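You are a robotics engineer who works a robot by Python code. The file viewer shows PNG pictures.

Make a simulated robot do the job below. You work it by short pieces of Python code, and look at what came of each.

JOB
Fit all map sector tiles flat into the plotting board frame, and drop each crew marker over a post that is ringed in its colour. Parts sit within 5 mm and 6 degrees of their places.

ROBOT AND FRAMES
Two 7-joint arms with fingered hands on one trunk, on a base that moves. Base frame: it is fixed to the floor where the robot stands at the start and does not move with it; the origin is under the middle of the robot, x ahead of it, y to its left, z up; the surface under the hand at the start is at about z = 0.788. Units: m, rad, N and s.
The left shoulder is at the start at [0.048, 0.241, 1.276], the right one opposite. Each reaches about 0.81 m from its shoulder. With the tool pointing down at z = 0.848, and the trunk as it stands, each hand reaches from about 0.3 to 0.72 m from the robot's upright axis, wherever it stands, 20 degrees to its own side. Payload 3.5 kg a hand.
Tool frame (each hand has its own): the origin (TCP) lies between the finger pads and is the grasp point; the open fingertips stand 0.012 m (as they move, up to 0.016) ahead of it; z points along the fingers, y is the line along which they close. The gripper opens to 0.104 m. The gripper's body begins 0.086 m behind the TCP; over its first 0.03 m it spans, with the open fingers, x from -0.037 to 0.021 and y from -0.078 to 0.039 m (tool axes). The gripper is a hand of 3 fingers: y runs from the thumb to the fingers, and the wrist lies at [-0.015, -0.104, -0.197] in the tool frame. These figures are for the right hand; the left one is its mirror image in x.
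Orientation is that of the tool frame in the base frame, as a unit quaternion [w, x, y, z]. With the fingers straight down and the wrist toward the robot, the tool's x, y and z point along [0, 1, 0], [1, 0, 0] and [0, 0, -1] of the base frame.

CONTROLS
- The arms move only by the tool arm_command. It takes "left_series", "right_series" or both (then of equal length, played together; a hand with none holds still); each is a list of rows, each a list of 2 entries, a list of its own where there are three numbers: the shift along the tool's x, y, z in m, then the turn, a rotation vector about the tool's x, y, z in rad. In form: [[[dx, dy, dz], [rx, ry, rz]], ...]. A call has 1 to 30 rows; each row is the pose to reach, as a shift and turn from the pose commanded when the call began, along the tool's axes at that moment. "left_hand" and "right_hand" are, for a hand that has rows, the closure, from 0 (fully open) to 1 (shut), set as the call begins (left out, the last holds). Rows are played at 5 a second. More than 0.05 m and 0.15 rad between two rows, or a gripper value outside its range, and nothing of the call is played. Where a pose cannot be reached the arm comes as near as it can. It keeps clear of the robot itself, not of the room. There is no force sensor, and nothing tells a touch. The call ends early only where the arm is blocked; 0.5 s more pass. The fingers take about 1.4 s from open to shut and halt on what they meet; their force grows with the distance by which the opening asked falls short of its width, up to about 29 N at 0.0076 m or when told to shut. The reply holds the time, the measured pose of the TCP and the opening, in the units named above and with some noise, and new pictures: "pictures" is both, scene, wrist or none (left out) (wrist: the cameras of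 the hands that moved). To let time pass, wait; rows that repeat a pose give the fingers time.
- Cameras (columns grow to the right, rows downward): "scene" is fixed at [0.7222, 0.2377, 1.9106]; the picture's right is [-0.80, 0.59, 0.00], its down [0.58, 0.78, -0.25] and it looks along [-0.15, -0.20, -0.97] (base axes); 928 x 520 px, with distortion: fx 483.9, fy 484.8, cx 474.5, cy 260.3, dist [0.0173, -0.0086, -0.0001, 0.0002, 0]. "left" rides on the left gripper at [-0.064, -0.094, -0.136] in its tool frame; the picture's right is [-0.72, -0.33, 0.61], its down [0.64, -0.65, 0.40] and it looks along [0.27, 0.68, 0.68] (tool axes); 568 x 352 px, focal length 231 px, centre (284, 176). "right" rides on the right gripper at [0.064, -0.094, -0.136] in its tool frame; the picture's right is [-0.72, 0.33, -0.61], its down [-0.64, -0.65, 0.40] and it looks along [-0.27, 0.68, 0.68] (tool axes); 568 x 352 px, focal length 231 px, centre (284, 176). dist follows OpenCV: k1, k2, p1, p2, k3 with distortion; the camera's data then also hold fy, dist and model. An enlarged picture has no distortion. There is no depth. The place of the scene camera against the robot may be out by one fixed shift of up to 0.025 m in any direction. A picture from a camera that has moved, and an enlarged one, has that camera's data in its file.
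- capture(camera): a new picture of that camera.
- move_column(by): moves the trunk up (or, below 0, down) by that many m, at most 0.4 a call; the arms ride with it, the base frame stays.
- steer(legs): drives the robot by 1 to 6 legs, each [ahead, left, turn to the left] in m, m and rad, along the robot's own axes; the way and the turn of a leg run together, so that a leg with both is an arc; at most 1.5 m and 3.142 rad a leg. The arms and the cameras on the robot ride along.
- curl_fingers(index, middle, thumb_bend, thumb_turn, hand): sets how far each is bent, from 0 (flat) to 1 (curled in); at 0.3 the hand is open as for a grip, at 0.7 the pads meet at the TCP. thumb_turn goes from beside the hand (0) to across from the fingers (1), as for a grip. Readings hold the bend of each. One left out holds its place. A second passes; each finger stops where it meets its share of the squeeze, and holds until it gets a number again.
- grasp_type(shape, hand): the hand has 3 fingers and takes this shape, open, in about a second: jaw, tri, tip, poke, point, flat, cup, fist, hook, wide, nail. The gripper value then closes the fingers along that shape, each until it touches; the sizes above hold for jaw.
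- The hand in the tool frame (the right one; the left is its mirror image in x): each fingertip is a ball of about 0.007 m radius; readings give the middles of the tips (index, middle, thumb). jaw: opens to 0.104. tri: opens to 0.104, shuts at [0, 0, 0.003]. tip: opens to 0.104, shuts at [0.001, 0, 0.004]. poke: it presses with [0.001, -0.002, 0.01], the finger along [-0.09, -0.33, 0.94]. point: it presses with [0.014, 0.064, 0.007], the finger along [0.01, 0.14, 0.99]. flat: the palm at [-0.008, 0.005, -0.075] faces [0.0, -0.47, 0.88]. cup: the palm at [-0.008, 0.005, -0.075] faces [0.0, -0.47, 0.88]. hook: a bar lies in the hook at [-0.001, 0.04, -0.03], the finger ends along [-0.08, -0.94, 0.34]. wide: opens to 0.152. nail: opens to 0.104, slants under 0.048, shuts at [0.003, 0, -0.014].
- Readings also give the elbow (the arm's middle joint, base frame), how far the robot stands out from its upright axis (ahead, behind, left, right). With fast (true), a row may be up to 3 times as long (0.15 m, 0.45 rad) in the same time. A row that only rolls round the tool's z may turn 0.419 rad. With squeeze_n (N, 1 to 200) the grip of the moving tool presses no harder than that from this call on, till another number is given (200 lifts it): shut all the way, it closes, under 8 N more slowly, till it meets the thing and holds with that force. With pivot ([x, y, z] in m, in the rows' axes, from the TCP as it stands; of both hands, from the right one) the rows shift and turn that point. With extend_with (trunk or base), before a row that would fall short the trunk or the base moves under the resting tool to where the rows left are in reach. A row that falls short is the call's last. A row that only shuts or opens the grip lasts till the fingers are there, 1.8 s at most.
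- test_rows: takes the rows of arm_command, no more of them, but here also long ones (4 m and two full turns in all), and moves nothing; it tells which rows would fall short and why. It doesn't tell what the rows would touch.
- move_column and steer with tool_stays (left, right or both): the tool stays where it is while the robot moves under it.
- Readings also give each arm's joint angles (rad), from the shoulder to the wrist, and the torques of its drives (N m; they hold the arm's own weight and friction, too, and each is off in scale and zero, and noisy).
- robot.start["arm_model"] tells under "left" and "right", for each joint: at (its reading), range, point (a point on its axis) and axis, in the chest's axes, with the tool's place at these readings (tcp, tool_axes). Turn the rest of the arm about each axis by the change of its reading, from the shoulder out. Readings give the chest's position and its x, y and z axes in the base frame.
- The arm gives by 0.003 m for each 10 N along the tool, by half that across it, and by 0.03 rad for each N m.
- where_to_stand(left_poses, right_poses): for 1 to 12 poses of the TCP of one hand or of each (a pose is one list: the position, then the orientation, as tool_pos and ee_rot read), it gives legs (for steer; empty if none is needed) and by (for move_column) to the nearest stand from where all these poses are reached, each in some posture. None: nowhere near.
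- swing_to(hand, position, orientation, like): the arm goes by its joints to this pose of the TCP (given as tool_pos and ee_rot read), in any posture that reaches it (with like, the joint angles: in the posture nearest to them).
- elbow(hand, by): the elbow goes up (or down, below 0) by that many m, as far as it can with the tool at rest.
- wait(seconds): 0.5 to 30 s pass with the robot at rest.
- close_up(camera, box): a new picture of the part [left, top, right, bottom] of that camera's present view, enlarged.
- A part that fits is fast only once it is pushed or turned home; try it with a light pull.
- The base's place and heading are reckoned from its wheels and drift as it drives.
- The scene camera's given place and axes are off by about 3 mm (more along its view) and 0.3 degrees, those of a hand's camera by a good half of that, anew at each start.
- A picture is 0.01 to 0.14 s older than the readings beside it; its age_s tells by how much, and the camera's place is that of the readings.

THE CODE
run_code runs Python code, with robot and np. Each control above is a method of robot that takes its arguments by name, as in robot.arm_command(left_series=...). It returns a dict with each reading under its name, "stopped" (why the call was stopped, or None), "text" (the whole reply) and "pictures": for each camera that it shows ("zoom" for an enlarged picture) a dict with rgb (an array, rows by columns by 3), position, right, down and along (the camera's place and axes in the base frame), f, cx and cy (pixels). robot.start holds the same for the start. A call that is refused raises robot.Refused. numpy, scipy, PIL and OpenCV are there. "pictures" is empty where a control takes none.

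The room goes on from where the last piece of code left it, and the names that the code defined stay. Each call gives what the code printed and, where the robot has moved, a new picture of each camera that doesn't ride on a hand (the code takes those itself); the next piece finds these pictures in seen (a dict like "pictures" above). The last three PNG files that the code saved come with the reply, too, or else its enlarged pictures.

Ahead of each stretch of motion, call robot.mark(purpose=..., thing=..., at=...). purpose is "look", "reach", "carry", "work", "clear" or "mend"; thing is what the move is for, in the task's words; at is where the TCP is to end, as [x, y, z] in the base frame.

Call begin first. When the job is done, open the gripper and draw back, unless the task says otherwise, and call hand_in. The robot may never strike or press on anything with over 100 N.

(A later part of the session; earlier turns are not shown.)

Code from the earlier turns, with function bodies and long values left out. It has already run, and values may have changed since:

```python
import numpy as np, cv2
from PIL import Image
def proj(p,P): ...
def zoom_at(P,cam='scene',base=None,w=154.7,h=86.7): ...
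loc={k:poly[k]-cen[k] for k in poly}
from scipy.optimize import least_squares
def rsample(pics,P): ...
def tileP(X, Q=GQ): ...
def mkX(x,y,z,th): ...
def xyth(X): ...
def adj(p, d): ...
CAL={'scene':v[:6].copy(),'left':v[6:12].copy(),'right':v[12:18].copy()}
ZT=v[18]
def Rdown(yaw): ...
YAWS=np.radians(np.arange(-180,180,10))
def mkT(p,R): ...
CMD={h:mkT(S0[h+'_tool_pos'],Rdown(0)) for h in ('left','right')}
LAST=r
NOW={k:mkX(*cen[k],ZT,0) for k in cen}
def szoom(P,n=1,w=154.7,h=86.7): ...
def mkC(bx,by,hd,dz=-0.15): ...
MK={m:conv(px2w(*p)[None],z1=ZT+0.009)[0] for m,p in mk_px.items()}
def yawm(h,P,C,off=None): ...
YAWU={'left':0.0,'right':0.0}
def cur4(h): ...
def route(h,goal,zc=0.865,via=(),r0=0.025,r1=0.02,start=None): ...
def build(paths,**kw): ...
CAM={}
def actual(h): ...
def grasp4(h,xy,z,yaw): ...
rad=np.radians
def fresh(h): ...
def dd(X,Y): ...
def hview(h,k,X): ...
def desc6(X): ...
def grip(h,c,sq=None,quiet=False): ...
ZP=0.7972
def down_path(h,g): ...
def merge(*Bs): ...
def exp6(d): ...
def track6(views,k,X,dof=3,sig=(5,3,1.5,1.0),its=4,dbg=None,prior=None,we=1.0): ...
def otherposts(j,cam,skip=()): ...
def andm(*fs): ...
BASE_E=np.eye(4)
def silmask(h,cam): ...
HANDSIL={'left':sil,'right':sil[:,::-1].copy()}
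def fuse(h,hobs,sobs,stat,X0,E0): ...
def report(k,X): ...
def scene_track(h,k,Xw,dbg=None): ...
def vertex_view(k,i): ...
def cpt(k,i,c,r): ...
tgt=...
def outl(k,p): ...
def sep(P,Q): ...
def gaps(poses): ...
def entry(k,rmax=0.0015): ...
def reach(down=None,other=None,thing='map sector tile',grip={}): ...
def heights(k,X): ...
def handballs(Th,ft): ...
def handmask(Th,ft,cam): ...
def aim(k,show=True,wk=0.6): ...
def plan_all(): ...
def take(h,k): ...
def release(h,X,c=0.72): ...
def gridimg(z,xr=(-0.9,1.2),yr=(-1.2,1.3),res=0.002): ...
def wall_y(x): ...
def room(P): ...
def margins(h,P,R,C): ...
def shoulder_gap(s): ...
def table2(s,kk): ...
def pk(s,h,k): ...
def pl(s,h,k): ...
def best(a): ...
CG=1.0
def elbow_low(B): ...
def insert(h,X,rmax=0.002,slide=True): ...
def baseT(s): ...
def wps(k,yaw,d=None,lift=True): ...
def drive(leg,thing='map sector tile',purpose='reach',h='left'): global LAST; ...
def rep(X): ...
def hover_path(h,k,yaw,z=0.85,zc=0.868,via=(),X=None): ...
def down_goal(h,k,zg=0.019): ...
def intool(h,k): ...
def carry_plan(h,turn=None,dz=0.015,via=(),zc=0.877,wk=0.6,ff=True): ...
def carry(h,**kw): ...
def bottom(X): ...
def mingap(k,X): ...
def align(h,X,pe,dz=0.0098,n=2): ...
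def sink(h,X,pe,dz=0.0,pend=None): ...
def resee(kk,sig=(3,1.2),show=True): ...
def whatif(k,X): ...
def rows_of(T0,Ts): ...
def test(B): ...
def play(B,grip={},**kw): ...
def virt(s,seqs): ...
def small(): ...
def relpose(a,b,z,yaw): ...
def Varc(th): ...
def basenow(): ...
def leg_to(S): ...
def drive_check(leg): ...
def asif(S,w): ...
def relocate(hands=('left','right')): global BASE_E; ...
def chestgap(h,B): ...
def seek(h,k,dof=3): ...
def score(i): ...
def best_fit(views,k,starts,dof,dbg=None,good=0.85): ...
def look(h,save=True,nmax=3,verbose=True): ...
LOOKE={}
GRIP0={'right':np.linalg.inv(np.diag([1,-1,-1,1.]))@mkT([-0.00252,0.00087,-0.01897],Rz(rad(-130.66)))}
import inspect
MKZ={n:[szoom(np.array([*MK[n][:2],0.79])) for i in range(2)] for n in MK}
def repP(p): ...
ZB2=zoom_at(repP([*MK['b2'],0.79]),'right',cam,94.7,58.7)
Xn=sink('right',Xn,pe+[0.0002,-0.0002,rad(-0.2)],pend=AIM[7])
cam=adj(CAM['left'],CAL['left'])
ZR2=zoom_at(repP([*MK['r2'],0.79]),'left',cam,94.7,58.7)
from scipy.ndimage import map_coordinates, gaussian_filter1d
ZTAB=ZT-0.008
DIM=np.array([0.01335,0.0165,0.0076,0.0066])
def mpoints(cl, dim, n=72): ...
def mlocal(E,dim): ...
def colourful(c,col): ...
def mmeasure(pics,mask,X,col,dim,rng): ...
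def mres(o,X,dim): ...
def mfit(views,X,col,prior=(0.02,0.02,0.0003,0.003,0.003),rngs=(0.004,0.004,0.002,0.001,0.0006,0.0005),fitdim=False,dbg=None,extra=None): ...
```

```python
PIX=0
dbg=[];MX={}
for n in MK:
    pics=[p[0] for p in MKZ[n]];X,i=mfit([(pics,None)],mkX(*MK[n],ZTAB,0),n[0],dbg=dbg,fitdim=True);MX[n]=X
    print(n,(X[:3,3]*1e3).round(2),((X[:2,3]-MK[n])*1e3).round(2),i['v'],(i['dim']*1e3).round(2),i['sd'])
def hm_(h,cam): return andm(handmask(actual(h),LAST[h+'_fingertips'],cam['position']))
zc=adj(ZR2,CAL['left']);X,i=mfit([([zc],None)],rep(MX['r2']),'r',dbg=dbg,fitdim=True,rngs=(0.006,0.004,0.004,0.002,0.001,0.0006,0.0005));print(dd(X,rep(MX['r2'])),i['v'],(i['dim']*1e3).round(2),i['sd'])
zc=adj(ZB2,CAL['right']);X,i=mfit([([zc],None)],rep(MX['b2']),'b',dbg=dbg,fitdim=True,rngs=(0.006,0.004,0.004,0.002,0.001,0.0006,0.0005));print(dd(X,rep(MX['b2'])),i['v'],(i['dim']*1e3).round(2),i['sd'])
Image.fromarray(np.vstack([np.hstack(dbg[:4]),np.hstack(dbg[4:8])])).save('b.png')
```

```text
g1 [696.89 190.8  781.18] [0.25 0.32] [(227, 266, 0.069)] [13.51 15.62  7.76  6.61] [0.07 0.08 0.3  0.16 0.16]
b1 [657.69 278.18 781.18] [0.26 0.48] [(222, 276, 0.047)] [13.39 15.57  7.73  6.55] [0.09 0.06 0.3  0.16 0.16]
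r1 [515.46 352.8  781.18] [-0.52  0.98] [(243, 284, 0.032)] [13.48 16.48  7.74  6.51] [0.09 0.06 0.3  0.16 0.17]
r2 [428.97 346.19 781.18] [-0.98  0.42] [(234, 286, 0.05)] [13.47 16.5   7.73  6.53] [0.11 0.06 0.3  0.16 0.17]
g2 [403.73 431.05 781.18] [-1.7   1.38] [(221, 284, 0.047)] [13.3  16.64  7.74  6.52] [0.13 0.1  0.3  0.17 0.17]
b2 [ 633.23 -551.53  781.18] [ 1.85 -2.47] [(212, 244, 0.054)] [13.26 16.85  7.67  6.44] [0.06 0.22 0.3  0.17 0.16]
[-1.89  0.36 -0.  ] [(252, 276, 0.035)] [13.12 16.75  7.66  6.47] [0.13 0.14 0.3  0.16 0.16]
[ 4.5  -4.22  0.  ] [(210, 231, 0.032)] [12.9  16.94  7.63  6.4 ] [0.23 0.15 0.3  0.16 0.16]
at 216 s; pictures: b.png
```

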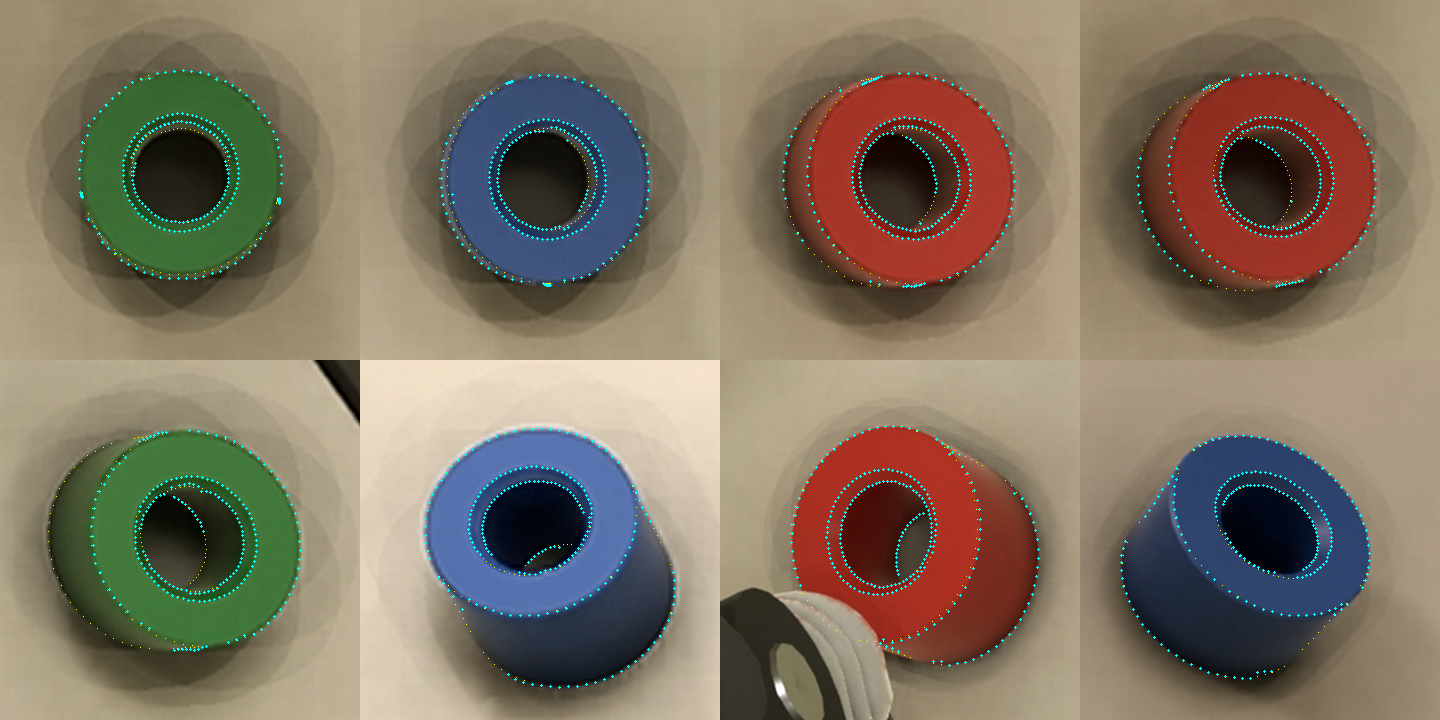

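```python
DIM=np.array([0.01308,0.01690,0.00768,0.00648]);MH=0.017;MHELD={};MON={};ZM=0.015;CM=0.56
def spheres(Cs,r,cam):
    Cs=np.array(Cs).reshape(-1,3)-cam;c2=(Cs**2).sum(1)
    def f(P):
        D=(P-cam).reshape(-1,3);Ln=np.linalg.norm(D,axis=-1,keepdims=True);t=(D/Ln)@Cs.T
        return ~((c2-t*t<r*r)&(t>0)).any(1).reshape(P.shape[:-1])
    return f
def mview(h,X):
    cam=adj(CAM[h],CAL[h]);z=zoom_at((X@[0,0,0.008,1])[:3],h,cam,94.7,58.7);zc=adj(z,CAL[h]);return ([zc],None),z
def mstarts(view,X0,col,offs,dbg=None,**kw):
    c=[]
    for o in offs:
        d=[];X,i=mfit(view,mkX(*o,0,0)@X0,col,dbg=d,**kw);c.append((i['v'][0][0]/(0.04+i['v'][0][2]),len(c),X,i,d))
        if i['v'][0][0]>0.6*i['v'][0][1] and i['v'][0][2]<0.06: break
    s,_,X,i,d=max(c,key=lambda a:a[0])
    if dbg is not None: dbg+=d
    return X,i
OFFS=((0,0),(.003,0),(-.003,0),(0,.003),(0,-.003))
def mseek(h,n,save=True):
    A=fresh(h);X0=rep(MX[n]);v,z=mview(h,X0);dbg=[]
    X,i=mstarts([v],X0,n[0],OFFS,dbg,prior=(0.02,0.02,0.001,0.003,0.003),rngs=(0.005,0.004,0.002,0.001,0.0006,0.0005))
    q=(np.linalg.inv(A)@X)[:3,3];print(' ',n,'hand cam vs scene',((X-X0)[:3,3]*1e3).round(1),'in tool',(q*1e3).round(1),i['v'])
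    if save: Image.fromarray(np.hstack(dbg+[np.vstack([z['rgb'],np.zeros((8,568,3),np.uint8)])])).save('a.png')
    return X,q,i
def mdown_goal(h,n):
    X,q,i=mseek(h,n);A=actual(h);c=cur4(h);g=grasp4(h,X[:2,3],ZTAB+ZM,c[3]);g[:2]-=(A[:3,3]-c[:3])[:2];return g
S=xyth(basenow());C=mkC(*S)
for nm,P in (('b2',[*MX['b2'][:2,3],0.797]),('T2',[*tgt[2][:2],0.83])):
    m=yawm('right',[P],C)[0];print(nm,{int(round(np.degrees(y)))%360:round(float(a),2) for y,a in zip(YAWS,m) if a>0.0})
gl=mdown_goal('left','r2');print(gl)
for yaw in (50,110,140,160):
    g=grasp4('right',rep(MX['b2'])[:2,3],0.84,rad(yaw));B=build({'right':route('right',g,zc=0.868,r0=0.022,r1=0.02)},v0=0.008);print(yaw,test(B));elbow_low(B)
    a=MX['b2'][:2,3];b=tgt[2][:2]
    print('  ',virt(S,{'right':[[*a,0.86,rad(yaw)],[*a,0.795,rad(yaw)],[*a,0.86,rad(yaw)],[*b,0.86,rad(165)],[*b,0.81,rad(165)]]}))
```

```text
Traceback (most recent call last):
  File "code26", line 7, in yawm
    m,_,_=margins(h,np.repeat(P,len(YAWS),0),R,C)
          ~~~~~~~^^^^^^^^^^^^^^^^^^^^^^^^^^^^^^^^
  File "code67", line 9, in margins
    m,Q,ez=_m0(h,P,R,C);Pc=(P-C[:3,3])@C[:3,:3];_,E,W,ok=aik(h,Pc,C[:3,:3].T@R)
           ~~~^^^^^^^^^
  File "code25", line 34, in margins
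    Pc=(P-C[:3,3])@C[:3,:3];Rc=C[:3,:3].T@R;Q,E,W,ok=aik(h,Pc,Rc)
                                                     ~~~^^^^^^^^^
  File "code25", line 20, in aik
    if h=='right': Pc=Pc@MY;Rc=MY@Rc@MX
                               ~~~~~^~~
ValueError: matmul: Input operand 1 does not have enough dimensions (has 0, gufunc core with signature (n?,k),(k,m?)->(n?,m?) requires 1)
at 216 s; pictures: none, as the robot has not moved
```

```python
MPOS=MX;MX=np.diag([-1.,1,1])
import types
new={'mpoints','mlocal','colourful','mmeasure','mres','mfit','spheres','mview','mstarts','mseek','mdown_goal','hm_'}
def names(co):
    s=set(co.co_names)
    for c in co.co_consts:
        if isinstance(c,types.CodeType): s|=names(c)
    return s
for nm,f in list(globals().items()):
    if isinstance(f,types.FunctionType) and f.__globals__ is globals() and nm not in new:
        u=names(f.__code__)&({'MX','MH','MON','ZM','CM','DIM','PIX','OFFS','S','C','ZTAB','SA','MKZ','S3','B','D','X','g','c','w','a','b','m','k','G','r','n','h','i','cam','dbg','leg'}|new)
        if u: print(nm,u)
def mseek(h,n,save=True):
    A=fresh(h);X0=rep(MPOS[n]);v,z=mview(h,X0);dbg=[]
    X,i=mstarts([v],X0,n[0],OFFS,dbg,prior=(0.02,0.02,0.001,0.003,0.003),rngs=(0.005,0.004,0.002,0.001,0.0006,0.0005))
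    q=(np.linalg.inv(A)@X)[:3,3];print(' ',n,'hand cam vs scene',((X-X0)[:3,3]*1e3).round(1),'in tool',(q*1e3).round(1),i['v'])
    if save: Image.fromarray(np.hstack(dbg+[np.vstack([z['rgb'],np.zeros((8,568,3),np.uint8)])])).save('a.png')
    return X,q,i
S=xyth(basenow());C=mkC(*S)
for nm,P in (('b2',[*MPOS['b2'][:2,3],0.797]),('T2',[*tgt[2][:2],0.83])):
    m=yawm('right',[P],C)[0];print(nm,{int(round(np.degrees(y)))%360:round(float(a),2) for y,a in zip(YAWS,m) if a>0.0})
gl=mdown_goal('left','r2');print(gl)
for yaw in (50,110,140,160):
    g=grasp4('right',rep(MPOS['b2'])[:2,3],0.84,rad(yaw));B=build({'right':route('right',g,zc=0.868,r0=0.022,r1=0.02)},v0=0.008);print(yaw,test(B));elbow_low(B)
    a=MPOS['b2'][:2,3];b=tgt[2][:2]
    print('  ',virt(S,{'right':[[*a,0.86,rad(yaw)],[*a,0.795,rad(yaw)],[*a,0.86,rad(yaw)],[*b,0.86,rad(165)],[*b,0.81,rad(165)]]}))
```

```text
aik {'MX'}
_m0 {'MX'}
b2 {180: 0.31, 190: 0.26, 200: 0.18, 210: 0.08, 250: 0.07, 260: 0.17, 270: 0.2, 280: 0.25, 290: 0.28, 300: 0.23, 310: 0.19, 320: 0.17, 330: 0.17, 340: 0.18, 350: 0.2, 0: 0.24, 10: 0.29, 20: 0.35, 30: 0.42, 40: 0.48, 50: 0.41, 60: 0.27, 70: 0.16, 80: 0.09, 90: 0.07, 100: 0.11, 110: 0.16, 120: 0.24, 130: 0.2, 140: 0.21, 150: 0.27, 160: 0.35, 170: 0.35}
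T2 {180: 0.46, 190: 0.51, 200: 0.54, 210: 0.57, 220: 0.58, 230: 0.57, 240: 0.53, 250: 0.5, 260: 0.45, 270: 0.41, 280: 0.37, 290: 0.34, 300: 0.3, 310: 0.22, 320: 0.14, 330: 0.05, 110: 0.03, 120: 0.09, 130: 0.16, 140: 0.22, 150: 0.29, 160: 0.35, 170: 0.41}
  r2 hand cam vs scene [-1.8  0.4 -0.3] in tool [ 2.5 -1.5 63.7] [(254, 276, 0.045)]
[0.43212335 0.34273587 0.79618117 0.17453293]
50 (False, '19 rows: right hand would fall short: row 9, 10, 11, 12, 13, 14, 15, 16, 17, 18, 19 (row 9: joint 4 at its end (1 is at the shoulder); short by 0.018 m and 0.0 rad; another posture of the arm reaches the last pose; with extend_with the robot looks for a place from which the rows are in reach)')
 elbow guess right lowest [ 0.544 -0.252  1.032] room 0.108 at [ 0.54 -0.6   1.09] end q [ 1.46  2.04 -1.71  2.01  2.01 -0.6  -0.79] ikerr 0.0242
   10 rows: right hand would fall short: row 2, 3, 4 (row 2: joint 4 at its end (1 is at the shoulder); short by 0.022 m and 0.017 rad; another posture of the arm reaches the last pose; with extend_with the robot looks for a place from which the rows are in reach)
110 (True, '19 rows: every row is in reach')
 elbow guess right lowest [ 0.544 -0.252  1.032] room 0.105 at [ 0.53 -0.62  1.1 ] end q [ 1.59  1.73 -1.71  1.59  2.26 -1.34 -1.81] ikerr 0.0000
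   10 rows: every row is in reach
140 (True, '19 rows: every row is in reach')
 elbow guess right lowest [ 0.544 -0.252  1.032] room 0.107 at [ 0.54 -0.61  1.1 ] end q [ 1.55  1.57 -1.65  1.49  2.15 -1.62 -2.16] ikerr 0.0000
   10 rows: every row is in reach
160 (True, '20 rows: every row is in reach')
 elbow guess right lowest [ 0.543 -0.252  1.031] room 0.106 at [ 0.54 -0.61  1.1 ] end q [ 1.54  1.49 -1.62  1.49  2.03 -1.77 -2.37] ikerr 0.0000
   10 rows: every row is in reach
at 216 s; pictures: scene, a.png
```

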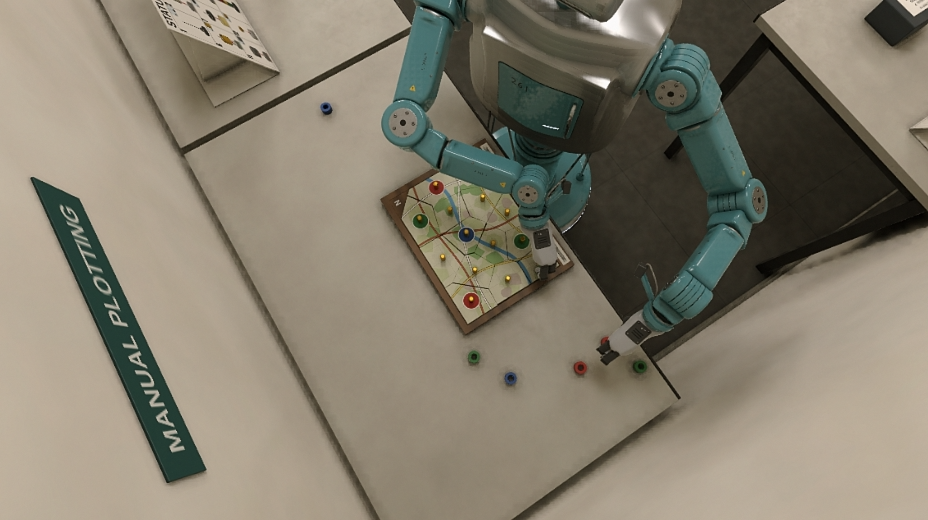

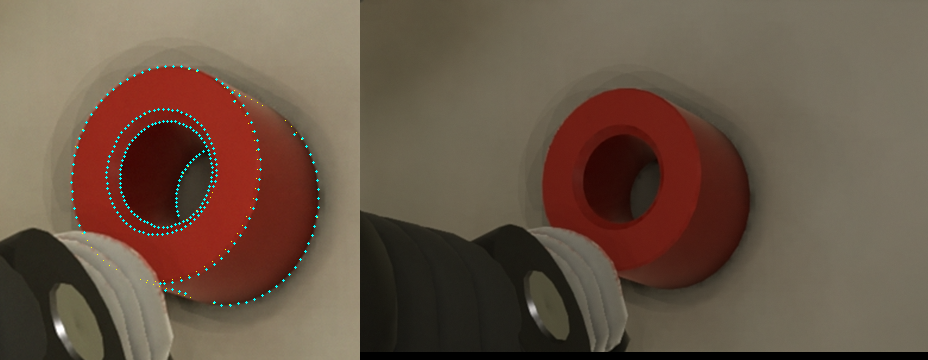

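```python
gr=grasp4('right',rep(MPOS['b2'])[:2,3]+[0.003,-0.002],0.835,rad(150))
Br=build({'right':route('right',gr,zc=0.868,r0=0.022,r1=0.02)},v0=0.008)
Bl=build({'left':down_path('left',gl)},v0=0.008,v1=0.005,acc=0.005)
B=merge(Br,Bl);ok,msg=test(B);print(msg);assert ok
robot.mark(purpose='reach',thing='crew marker',at=gl[:3].round(4).tolist());play(B,{'right':CM})
X,q,i=mseek('left','r2');X_,q_,i_=mseek('right','b2',save=False)
resee(list(range(14)),show=2)
Image.fromarray(szoom(np.array([0.53,-0.05,ZP]),w=330,h=185)[0]['rgb']).save('b.png')
```

```text
20 rows: every row is in reach
right [ 0.634  -0.5565  0.8361] yaw 149.95 tilt [0.08 0.1 ] err [-0.9  1.1  1.1] gap 0.0459 elbow [0.4746, -0.6682, 1.1113] q [1.35, 1.52, -1.44, 1.46, 2.08, -1.7, -2.27]
left [0.4327 0.3429 0.7959] yaw 10.08 tilt [-0.2  -0.13] err [ 0.6  0.2 -0.3] gap 0.045 elbow [0.0657, 0.2547, 0.9419] q [0.41, 0.89, -0.11, 1.76, 0.96, -1.17, -0.05]
["left joints allow a turn about the tool's z of: [2.618, -3.665]", "right joints allow a turn about the tool's z of: [1.92, -1.047]"]
  r2 hand cam vs scene [-0.8 -0.3 -0.6] in tool [ 2.2  0.6 15.4] [(223, 236, 0.04)]
  b2 hand cam vs scene [ 1.6 -3.3 -0.3] in tool [ 0.3 -0.1 55.2] [(246, 274, 0.038)]
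 tile 0 moved [-0. -0.  0.] off target [0.55 0.76 0.2 ] [(0.98, 0.992, 0.12)] 
 tile 1 moved [ 0.01 -0.    0.  ] off target [ 0.8  -0.49 -1.13] [(0.98, 0.969, 0.15)] 
 tile 2 moved [-0.01  0.01  0.  ] off target [-0.26  0.24 -0.61] [(0.97, 0.995, 0.09)] 
 tile 3 moved [ 0. -0.  0.] off target [ 0.31 -0.06 -0.93] [(0.96, 0.994, 0.08)] 
 tile 4 moved [ 0.02  0.03 -0.  ] off target [-0.31 -1.29  1.08] [(0.97, 0.995, 0.11)] 
 tile 5 moved [ 0. -0.  0.] off target [0.18 0.26 0.45] [(0.98, 0.996, 0.11)] 
 tile 6 moved [0. 0. 0.] off target [ 0.89  0.57 -0.03] [(0.98, 0.995, 0.09)] 
 tile 7 moved [-0.02 -0.03  0.02] off target [-0.15  0.18 -0.24] [(0.99, 0.986, 0.09)] 
 tile 8 moved [-0. -0.  0.] off target [ 1.03  0.28 -0.75] [(0.96, 0.993, 0.11)] 
 tile 9 moved [ 0. -0. -0.] off target [ 0.79  0.13 -0.92] [(0.97, 0.981, 0.06)] 
 tile 10 moved [ 0. -0.  0.] off target [-0.6  -0.22 -0.32] [(0.97, 0.981, 0.09)] 
 tile 11 moved [ 0. -0. -0.] off target [ 0.23 -0.25 -0.19] [(1.0, 0.994, 0.16)] 
 tile 12 moved [-0.  0.  0.] off target [-0.86 -0.73 -0.11] [(0.97, 0.995, 0.08)] 
 tile 13 moved [-0. -0. -0.] off target [-0.53 -1.59 -0.38] [(0.98, 0.988, 0.12)]
at 220 s; pictures: scene, a.png, b.png
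```

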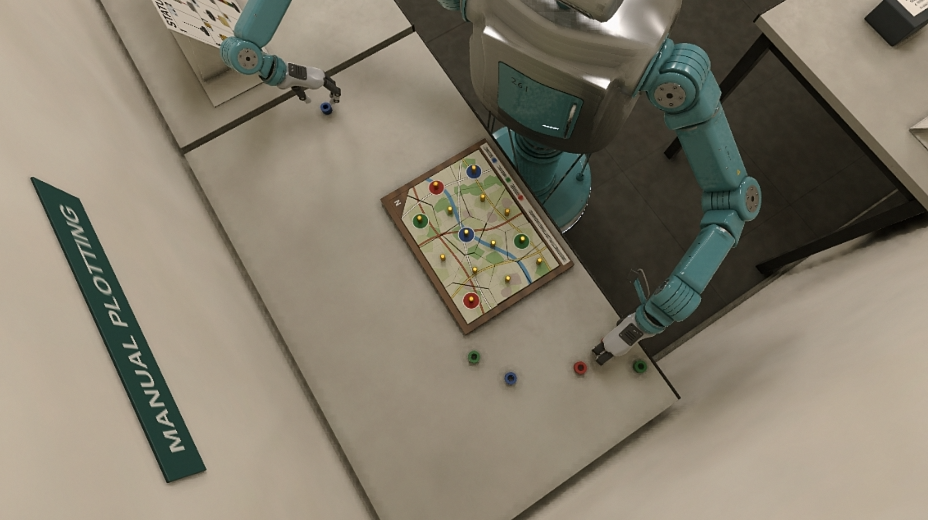

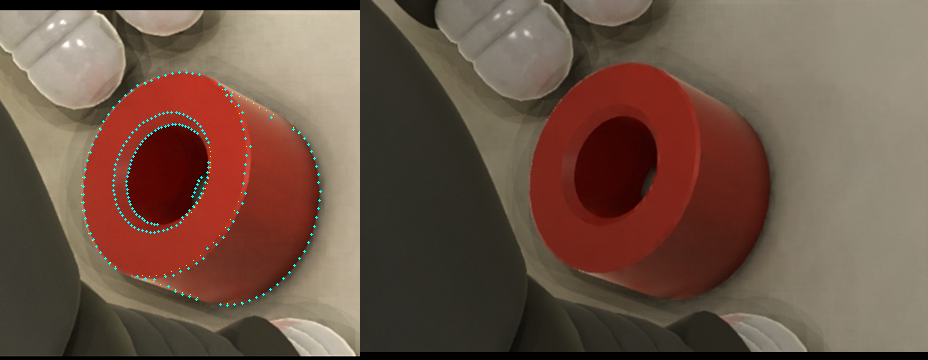

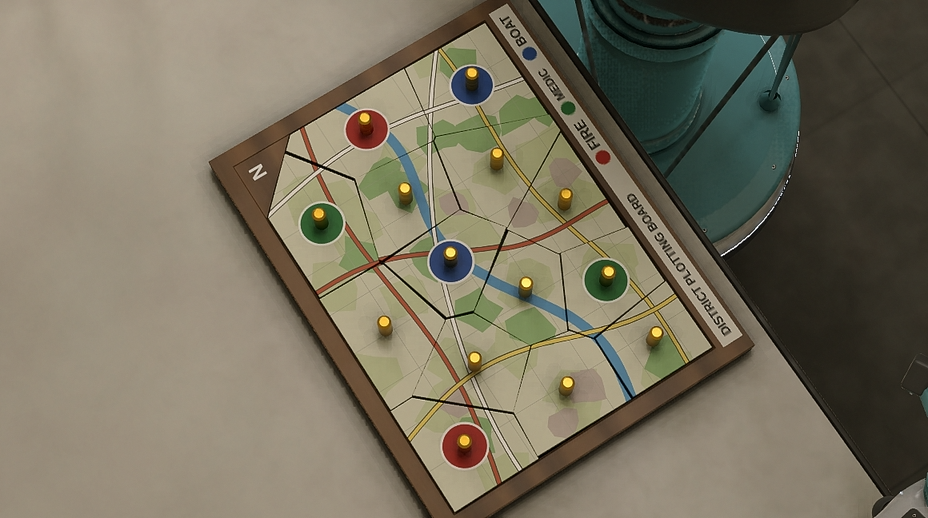

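```python
def ringcentre(k):
    p=szoom(NOW[k][:3,3],n=2);a=np.linspace(0,2*np.pi,120,endpoint=False);rr=np.arange(0.012,0.025,0.0001);c=NOW[k][:2,3].copy()
    for it in range(2):
        P=np.dstack([c[0]+np.outer(np.cos(a),rr),c[1]+np.outer(np.sin(a),rr),np.full((120,len(rr)),ZP)]);im,_=rsample(p,P)
        g=gaussian_filter1d(im.min(-1),1.5,axis=1,order=1);j=g.argmax(1);Q=P[np.arange(120),j,:2]
        s=least_squares(lambda v:np.linalg.norm(Q-v[:2],axis=1)-v[2],[*c,rr[int(np.median(j))]],loss='cauchy',f_scale=1e-4,x_scale=1e-3);c=s.x[:2]
    return c,s.x[2],np.median(abs(s.fun))
POST={}
for k in (12,6,3,5,2,4):
    c,r_,e=ringcentre(k);POST[k]=np.r_[c,ZP];print(k,((c-NOW[k][:2,3])*1e3).round(2),round(r_*1e3,2),round(e*1e3,3))
def mheld(h,n,X=None):
    A=fresh(h);X0=rep(MPOS[n]) if X is None else X;v,z=mview(h,X0);dbg=[]
    X,i=mstarts([v],X0,n[0],OFFS,dbg,prior=(0.02,0.02,0.0007,0.05,0.05),rngs=(0.004,0.002,0.001,0.0006,0.0005))
    G=np.linalg.inv(A)@X;MHELD[h]=(n,G);ft=np.array(LAST[h+'_fingertips']);fl=(ft-G[:3,3])@G[:3,:3]
    print(' ',n,'in tool',desc6(np.diag([1,-1,-1,1.])@G),i['v'],'tips radius',(np.linalg.norm(fl[:,:2],axis=1)*1e3).round(1),'height',(fl[:,2]*1e3).round(1),'gap',LAST[h+'_finger_gap'])
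    Image.fromarray(np.hstack(dbg+[np.vstack([z['rgb'],np.zeros((8,568,3),np.uint8)])])).save('a.png');return X
def hold(h,n): return {h:([CMD[h].copy()]*n,cur4(h))}
gr=mdown_goal('right','b2');Br=build({'right':down_path('right',gr)},v0=0.008,v1=0.005,acc=0.005);n=len(Br['right'][0]);print(n,CG)
B=merge(Br,hold('left',n));ok,msg=test(B);print(msg);assert ok
robot.mark(purpose='reach',thing='crew marker',at=gr[:3].round(4).tolist());play(B,{'left':CG},squeeze_n=8)
X_,q_,i_=mseek('right','b2',save=False);Xl=mheld('left','r2',X)
```

```text
12 [-0.06 -0.07] 18.57 0.047
6 [-0.14 -0.1 ] 18.59 0.021
3 [0.   0.03] 18.59 0.016
5 [-0.12 -0.02] 18.6 0.092
2 [-0.15 -0.02] 18.52 0.07
4 [ 0.01 -0.15] 18.52 0.031
  b2 hand cam vs scene [ 1.6 -3.3 -0.3] in tool [ 0.3 -0.1 55.2] [(246, 274, 0.037)]
4 1.0
4 rows: every row is in reach
right [ 0.6341 -0.5601  0.7968] yaw 149.87 tilt [0.   0.08] err [-0.2 -0.2  0.6] gap 0.0459 elbow [0.4822, -0.6653, 1.1005] q [1.27, 1.48, -1.47, 1.41, 2.08, -1.61, -2.34]
left [0.4328 0.3429 0.7963] yaw 10.08 tilt [-0.19 -0.16] err [0.6 0.2 0.1] gap 0.019 elbow [0.0657, 0.2547, 0.9419] q [0.41, 0.89, -0.11, 1.76, 0.96, -1.17, -0.05]
["left joints allow a turn about the tool's z of: [2.618, -3.665]", "right joints allow a turn about the tool's z of: [2.793, -1.047]"]
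  b2 hand cam vs scene [ 2.5 -4.  -0.5] in tool [-2.6  0.7 16.1] [(216, 235, 0.049)]
  r2 in tool [  2.     2.61 -15.8 ] th -100.44 tilt [-0.2 -0.1] [(179, 238, 0.044)] tips radius [19.1 20.9 19.6] height [11.7 10.6 13.1] gap 0.019
at 222 s; pictures: scene, a.png
```

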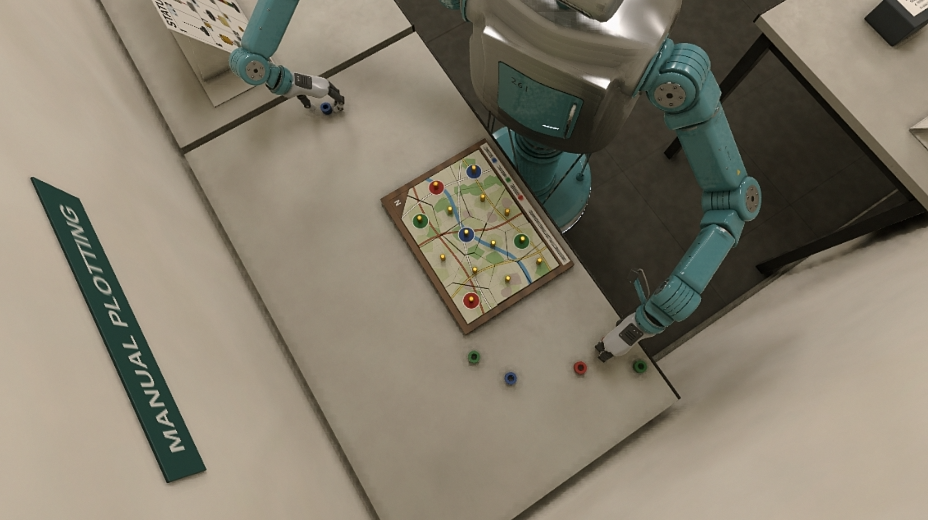

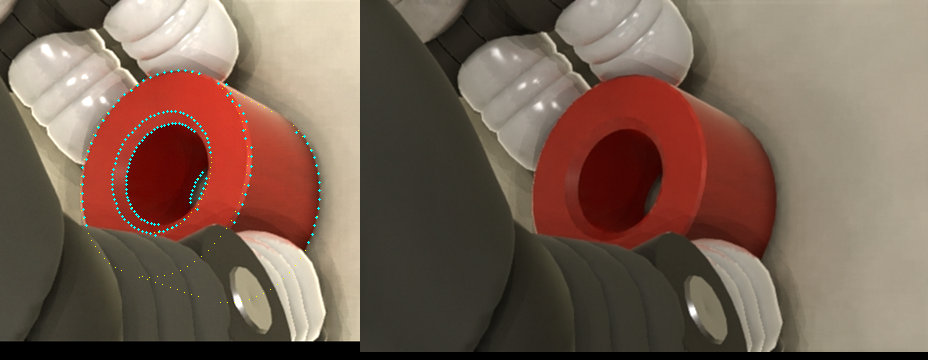

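```python
src=inspect.getsource(mfit).replace("return X,dict(v=info,dim=dim,sd=sd.round(2))","Cv=np.eye(6);Cv[:5,:5]=np.linalg.inv(s.jac.T@s.jac)\n    return X,dict(v=info,dim=dim,sd=sd.round(2),obs=(X,Cv))")
exec(src)
HP=0.026;MG0={'left':MHELD['left'][1].copy()}
def mstatics(h,k,Xh,dbg=None,nmax=3,maxd=0.2):
    cam=adj(CAM[h],CAL[h]);c=[];Ei=np.linalg.inv(BASE_E);hm=handmask(actual(h),LAST[h+'_fingertips'],cam['position']);obs=[]
    sp=spheres([(Xh@[0,0,.0085,1])[:3]]+[repP(POST[j]+[0,0,.0085]) for j in MON],0.0175,cam['position'])
    for j,Y in NOW.items():
        Yr=Ei@Y;P=tileP(Yr,np.vstack([loc[j]*0.8,loc[j]*0.4]));uv=proj(cam,P);d=np.linalg.norm(Yr[:2,3]-Xh[:2,3])
        ok=(uv[:,0]>0)&(uv[:,0]<568)&(uv[:,1]>0)&(uv[:,1]<352)&((P-cam['position'])@cam['along']>0)
        ok&=HANDSIL[h][uv[:,1].clip(0,351).astype(int),uv[:,0].clip(0,567).astype(int)]==0
        if ok.mean()>0.3 and d<maxd: c.append((d/ok.mean(),j))
    for _,j in sorted(c)[:nmax+2]:
        Yr=Ei@NOW[j];hv=hview(h,j,Yr)
        if hv is None: continue
        ms=andm(hm,otherposts(j,cam['position'],()),silmask(h,cam),sp);bs=None
        for o in OFFS:
            d=[];Y,info=track6([(hv[0][0],ms)],j,mkX(*o,0,0)@Yr,4,dbg=d,sig=(5,3,1.5,1.0))
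            if bs is None or info['ncc']>bs[1]['ncc']: bs=(Y,info,d)
            if info['ncc']>0.85: break
        if bs[1]['ncc']>0.8 and bs[1]['n']>0.2:
            obs.append((j,bs[1]['obs'],bs[1]['v'][0]))
            if dbg is not None: dbg+=bs[2]
        if len(obs)>=nmax: break
    return obs
def mlook(h,k,zsd=0.0007,scene=True):
    n,G=MHELD[h];A=fresh(h);G=G.copy();G[2,3]=MG0[h][2,3];X0=A@G;v,z=mview(h,X0);dbg=[]
    Xh,i=mstarts([v],X0,n[0],OFFS,dbg,prior=(0.004,0.004,zsd,0.08,0.08),rngs=(0.002,0.001,0.0006,0.0005))
    G=np.linalg.inv(A)@Xh;MHELD[h]=(n,G);fl=(np.array(LAST[h+'_fingertips'])-G[:3,3])@G[:3,:3]
    print(' ',n,'in tool',desc6(np.diag([1,-1,-1,1.])@G),i['v'],'tips r',(np.linalg.norm(fl[:,:2],axis=1)*1e3).round(1),'h',(fl[:,2]*1e3).round(1))
    stat=mstatics(h,k,Xh);X,E,sd,res,vv=fuse(h,i['obs'],None,stat,BASE_E@Xh,BASE_E);LOOKE[h]=E
    off=lambda X:((X[:3,3]-POST[k])*1e3).round(2)
    print('  statics',[(j,v_) for j,_,v_ in stat],'cam err',(vv[:3]*1e3).round(1),'maxres %.1f'%abs(res).max());print('  hand: off post',off(X),'tilt',np.degrees(X[:2,2]).round(1),'sd',sd[:3])
    if scene:
        p=szoom(X[:3,3]);Xs,isn=mfit([(p,handmask(X@np.linalg.inv(G),LAST[h+'_fingertips'],p[0]['position']))],X,n[0],prior=(0.003,0.003,0.0005,0.015,0.015),rngs=(0.002,0.001,0.0006,0.0005),dbg=dbg)
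        good=isn['v'][0][0]>45 and isn['v'][0][2]<0.16 and isn['sd'][:2].max()<0.6
        print('  scene: off post',off(Xs),isn['v'],isn['sd'][:2],'used' if good else 'NOT used')
        if good: X=X.copy();X[:2,3]=0.5*(X[:2,3]+Xs[:2,3])
    z2=zoom_at(repP(POST[k]+[0,0,0.025]),h,adj(CAM[h],CAL[h]),142,88);im=np.ascontiguousarray(np.clip(z2['rgb']*1.3,0,255).astype(np.uint8));zc=adj(z2,CAL[h]);a=np.linspace(0,2*np.pi,40)
    for r_,zz in ((0.0055,0),(0.0055,HP-0.001),(0.01855,0)):
        for q in proj(zc,(np.c_[POST[k]+np.c_[r_*np.cos(a),r_*np.sin(a),0*a+zz],np.ones(40)]@np.linalg.inv(E).T)[:,:3]): cv2.circle(im,tuple(np.round(q).astype(int).tolist()),0,(0,255,255),-1)
    Image.fromarray(np.hstack(dbg+[np.vstack([im,np.zeros((8,568,3),np.uint8)])])).save('a.png');return X
def mcarry_plan(h,k,yaw,dz=HP+0.007,off=(0,0),via=()):
    n,G=MHELD[h];R=Rdown(rad(yaw));p=repP(POST[k]+[off[0],off[1],dz])-R@G[:3,3];g=np.array([*p,rad(yaw)])
    B=build({h:route(h,g,zc=0.866,r0=0.045,r1=0.02,via=via)},v0=0.006,v1=0.005,acc=0.009);elbow_low(B);return B,g
B,g=mcarry_plan('left',12,-30);n=len(B['left'][0]);print(np.array([T[:3,3] for T in B['left'][0]]).round(3))
B=merge(B,hold('right',n));print(test(B))
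```

```text
elbow guess left lowest [0.239 0.159 0.898] room 0.242 at [0.07 0.27 0.96] end q [ 0.89 -0.08 -1.1   1.88  0.43 -1.58  0.4 ] ikerr 0.0000
[[ 0.432  0.343  0.806]
 [ 0.432  0.343  0.824]
 [ 0.434  0.335  0.85 ]
 [ 0.439  0.305  0.865]
 [ 0.447  0.263  0.866]
 [ 0.455  0.22   0.866]
 [ 0.462  0.176  0.866]
 [ 0.47   0.133  0.866]
 [ 0.478  0.089  0.866]
 [ 0.486  0.045  0.866]
 [ 0.494  0.002  0.866]
 [ 0.502 -0.042  0.866]
 [ 0.51  -0.086  0.866]
 [ 0.518 -0.127  0.866]
 [ 0.524 -0.161  0.866]
 [ 0.528 -0.186  0.863]
 [ 0.531 -0.2    0.854]
 [ 0.531 -0.203  0.846]]
(True, '18 rows: every row is in reach')
at 222 s; pictures: scene
```

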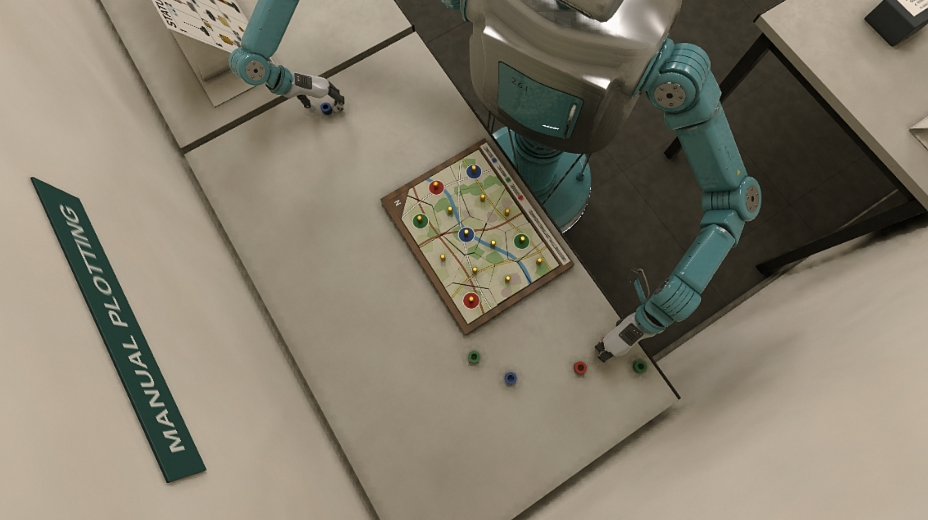

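```python
robot.mark(purpose='carry',thing='crew marker',at=g[:3].round(4).tolist());play(B,{'right':CG},squeeze_n=8)
Xr=mheld('right','b2',X_);MG0['right']=MHELD['right'][1].copy();Image.open('a.png').save('b.png')
Xm=mlook('left',12)
```

```text
left [ 0.5315 -0.2034  0.8461] yaw -29.84 tilt [-0.01  0.07] err [ 0.  -0.4  0.1] gap 0.0189 elbow [0.322, 0.084, 0.9286] q [1.03, -0.02, -1.22, 1.88, 0.52, -1.51, 0.55]
right [ 0.6343 -0.56    0.7971] yaw 149.86 tilt [-0.    0.04] err [-0.  -0.1  0.9] gap 0.0207 elbow [0.4822, -0.6653, 1.1005] q [1.27, 1.48, -1.47, 1.41, 2.08, -1.61, -2.34]
["left joints allow a turn about the tool's z of: [1.92, -0.873]", "right joints allow a turn about the tool's z of: [2.793, -1.047]"]
Traceback (most recent call last):
  File "code141", line 2, in <module>
    Xr=mheld('right','b2',X_);MG0['right']=MHELD['right'][1].copy();Image.open('a.png').save('b.png')
  File "code139", line 13, in mheld
    X,i=mstarts([v],X0,n[0],OFFS,dbg,prior=(0.02,0.02,0.0007,0.05,0.05),rngs=(0.004,0.002,0.001,0.0006,0.0005))
        ~~~~~~~^^^^^^^^^^^^^^^^^^^^^^^^^^^^^^^^^^^^^^^^^^^^^^^^^^^^^^^^^^^^^^^^^^^^^^^^^^^^^^^^^^^^^^^^^^^^^^^^
  File "code136", line 13, in mstarts
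    d=[];X,i=mfit(view,mkX(*o,0,0)@X0,col,dbg=d,**kw);c.append((i['v'][0][0]/(0.04+i['v'][0][2]),len(c),X,i,d))
             ~~~~^^^^^^^^^^^^^^^^^^^^^^^^^^^^^^^^^^^^
ValueError: could not broadcast input array from shape (9,9) into shape (5,5)
at 226 s; pictures: scene, 1370_zoom.png
```

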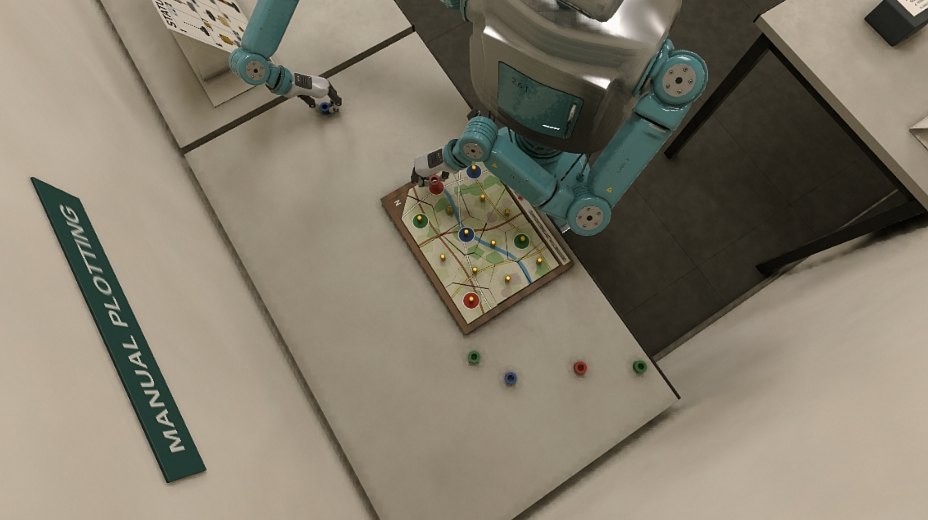

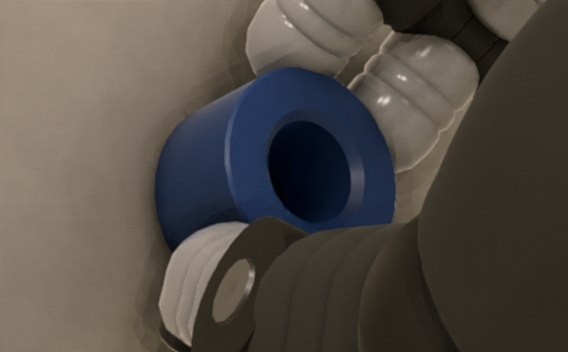

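```python
src=src.replace("Cv[:5,:5]=np.linalg.inv(s.jac.T@s.jac)","Cv[:5,:5]=np.linalg.inv(s.jac.T@s.jac)[:5,:5]");exec(src)
Xr=mheld('right','b2',X_);MG0['right']=MHELD['right'][1].copy();Image.open('a.png').save('b.png')
Xm=mlook('left',12)
```

```text
b2 in tool [ -1.68   1.55 -16.39] th 119.79 tilt [ 1.18 -0.67] [(185, 232, 0.045)] tips radius [20.8 20.9 16.9] height [13.  12.9 12.6] gap 0.0207
  r2 in tool [  2.7    1.82 -15.93] th -100.44 tilt [-0.16  1.41] [(185, 234, 0.045)] tips r [18.8 19.4 18.7] h [11.6 12.2 12.7]
  statics [(12, (0.66, 0.967, 0.16)), (13, (0.75, 0.98, 0.06)), (2, (0.5, 0.991, 0.07))] cam err [-0.6 -1.  -1.4] maxres 1.4
  hand: off post [ 0.64 -0.84 31.84] tilt [0.5 1.2] sd [0.3  0.26 0.38]
  scene: off post [ 1.47 -0.51 31.85] [(149, 183, 0.072)] [0.15 0.24] used
at 226 s; pictures: b.png, a.png
```

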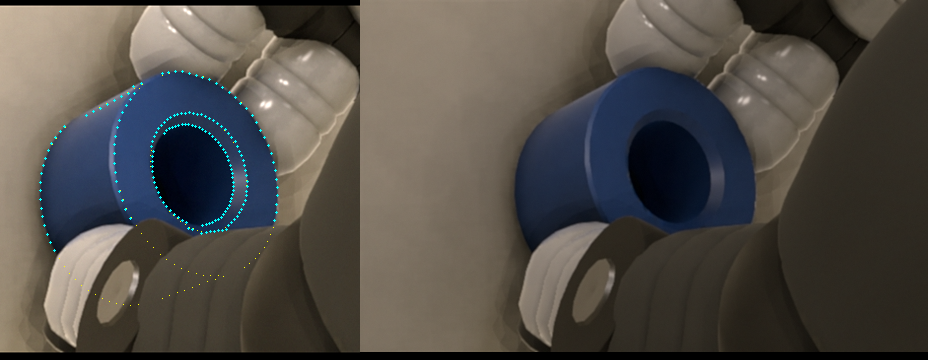

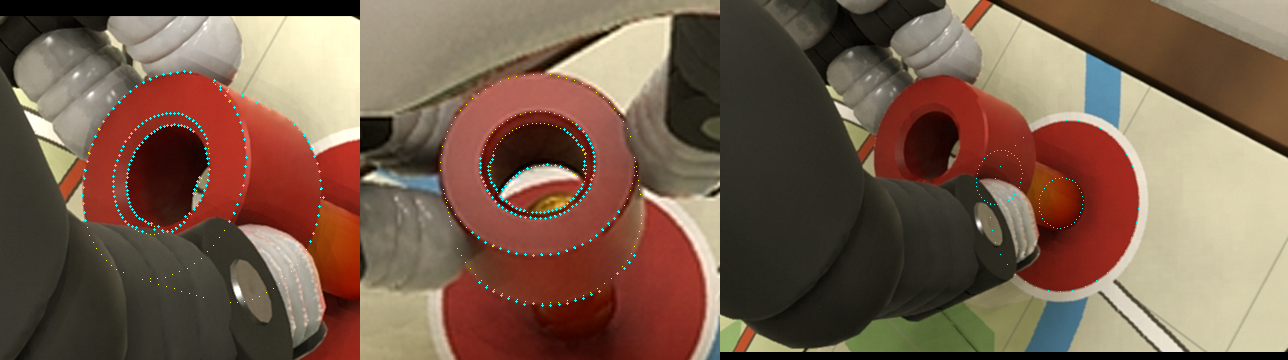

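```python
def mmove(h,k,X,legs,**kw):
    # legs: heights of the marker's underside over the tile; straight shifts only
    d0=POST[k]-X[:3,3];Ts=[]
    for dz in legs:
        T=CMD[h].copy();T[:3,3]+=BASE_E[:3,:3].T@(d0+[0,0,dz]);Ts.append(T)
    B={h:(Ts,np.array([*Ts[-1][:3,3],YAWU[h]]))};ok,msg=test(B)
    if not ok: raise RuntimeError(msg)
    robot.mark(purpose='carry',thing='crew marker',at=Ts[-1][:3,3].round(4).tolist());return play(B,**kw)
mmove('left',12,Xm,[0.0295,0.0265,0.0225,0.017]);Xm=mlook('left',12)
```

```text
left [ 0.5298 -0.2029  0.8308] yaw -29.92 tilt [-0.02  0.05] err [-0.6 -0.7 -0.4] gap 0.0189 elbow [0.3157, 0.0853, 0.9243] q [1.0, -0.01, -1.23, 1.87, 0.5, -1.48, 0.54]
["left joints allow a turn about the tool's z of: [1.92, -0.873]"]
  r2 in tool [  2.54   2.15 -15.65] th -100.46 tilt [0.64 1.63] [(179, 237, 0.045)] tips r [18.9 19.6 18.5] h [11.5 12.2 12.2]
  statics [(12, (0.59, 0.969, 0.15)), (13, (0.68, 0.98, 0.05)), (2, (0.5, 0.991, 0.04))] cam err [-0.2 -0.5 -0.4] maxres 1.5
  hand: off post [-1.14  0.37 17.63] tilt [1.4 0.9] sd [0.3  0.27 0.38]
  scene: off post [ 0.29  1.23 17.58] [(115, 180, 0.058)] [0.16 0.22] used
at 227 s; pictures: scene, a.png
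```

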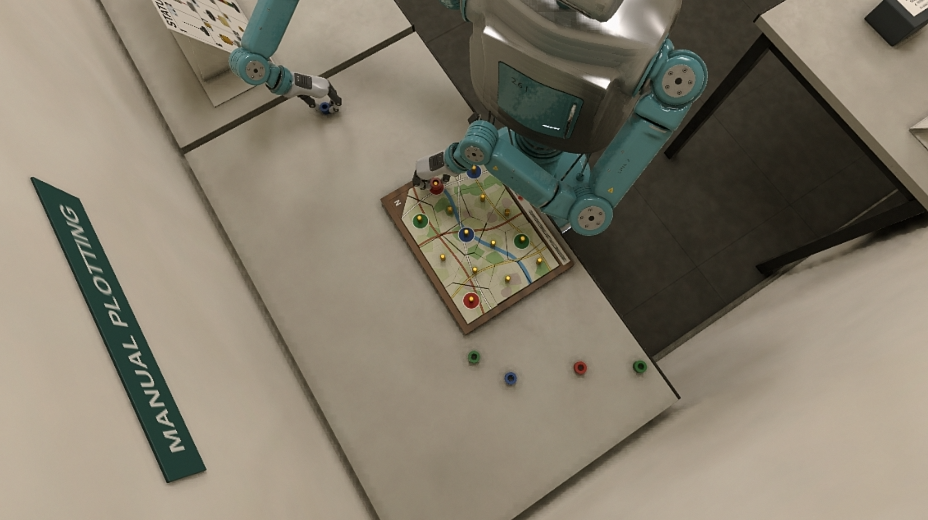

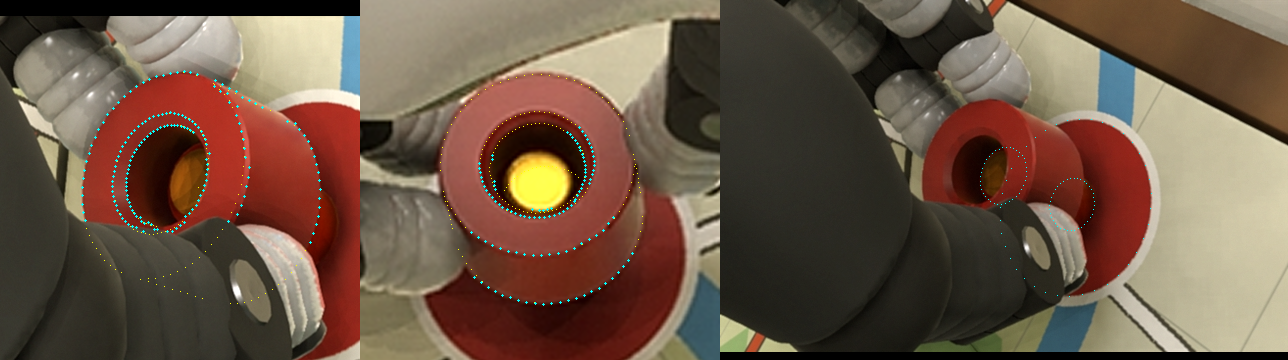

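```python
def postclear(h,k,yaw):
    sx=1 if h=='right' else -1;ft=[[0.006*sx,0.031,0.004],[-0.011*sx,0.031,0.004],[0,-0.031,0.003]]
    g=grasp4(h,POST[k][:2],ZP+0.016,rad(yaw));bl=handballs(mkT(g[:3],Rdown(g[3])),ft);out=[]
    for j in NOW:
        if j==k: continue
        c=NOW[j][:2,3];out.append((round(min(np.hypot(max(0,np.linalg.norm(p[:2]-c)-0.0055),max(0,p[2]-ZP-HP))-r_ for p,r_ in bl)*1e3,1),j))
    return min(out)
print([(k,postclear(h,k,y)) for h,k,y in (('left',12,-30),('right',2,165),('left',5,-20),('left',4,-30),('left',6,0),('left',3,-60))])
Xm[:2,3]=0.5*(Xm[:2,3]+POST[12][:2])
mmove('left',12,Xm,[0.011,0.005,0.0015])
def mrelease(h,k):
    n,G=MHELD[h];robot.mark(purpose='clear',thing='crew marker',at=CMD[h][:3,3].round(4).tolist());grip(h,CM,quiet=True)
    A=fresh(h);X0=A@G;v,z=mview(h,X0);dbg=[];X,i=mstarts([v],X0,n[0],OFFS,dbg,prior=(0.004,0.004,0.002,0.08,0.08),rngs=(0.002,0.001,0.0006,0.0005))
    print(' released',n,'moved',((X-X0)[:3,3]*1e3).round(1),'tilt',np.degrees(X[:2,2]).round(1),i['v'],'gap',LAST[h+'_finger_gap']);MON[k]=n;del MHELD[h]
    Image.fromarray(np.hstack(dbg+[np.vstack([z['rgb'],np.zeros((8,568,3),np.uint8)])])).save('a.png')
mrelease('left',12)
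```

```text
[(12, (np.float64(50.6), 2)), (2, (np.float64(48.8), 12)), (5, (np.float64(22.8), 13)), (4, (np.float64(27.1), 9)), (6, (np.float64(35.4), 11)), (3, (np.float64(16.5), 9))]
left [ 0.5282 -0.2026  0.8149] yaw -29.91 tilt [0.04 0.05] err [-2.4  0.1 -0.2] gap 0.0203 elbow [0.3123, 0.0871, 0.9154] q [0.98, 0.0, -1.25, 1.85, 0.48, -1.44, 0.53]
["left joints allow a turn about the tool's z of: [1.92, -1.047]"]
["left joints allow a turn about the tool's z of: [1.92, -1.047]"]
 released r2 moved [-0.  -0.4 -0.5] tilt [-1.3  0.8] [(163, 240, 0.108)] gap 0.0449
at 229 s; pictures: scene, a.png
```

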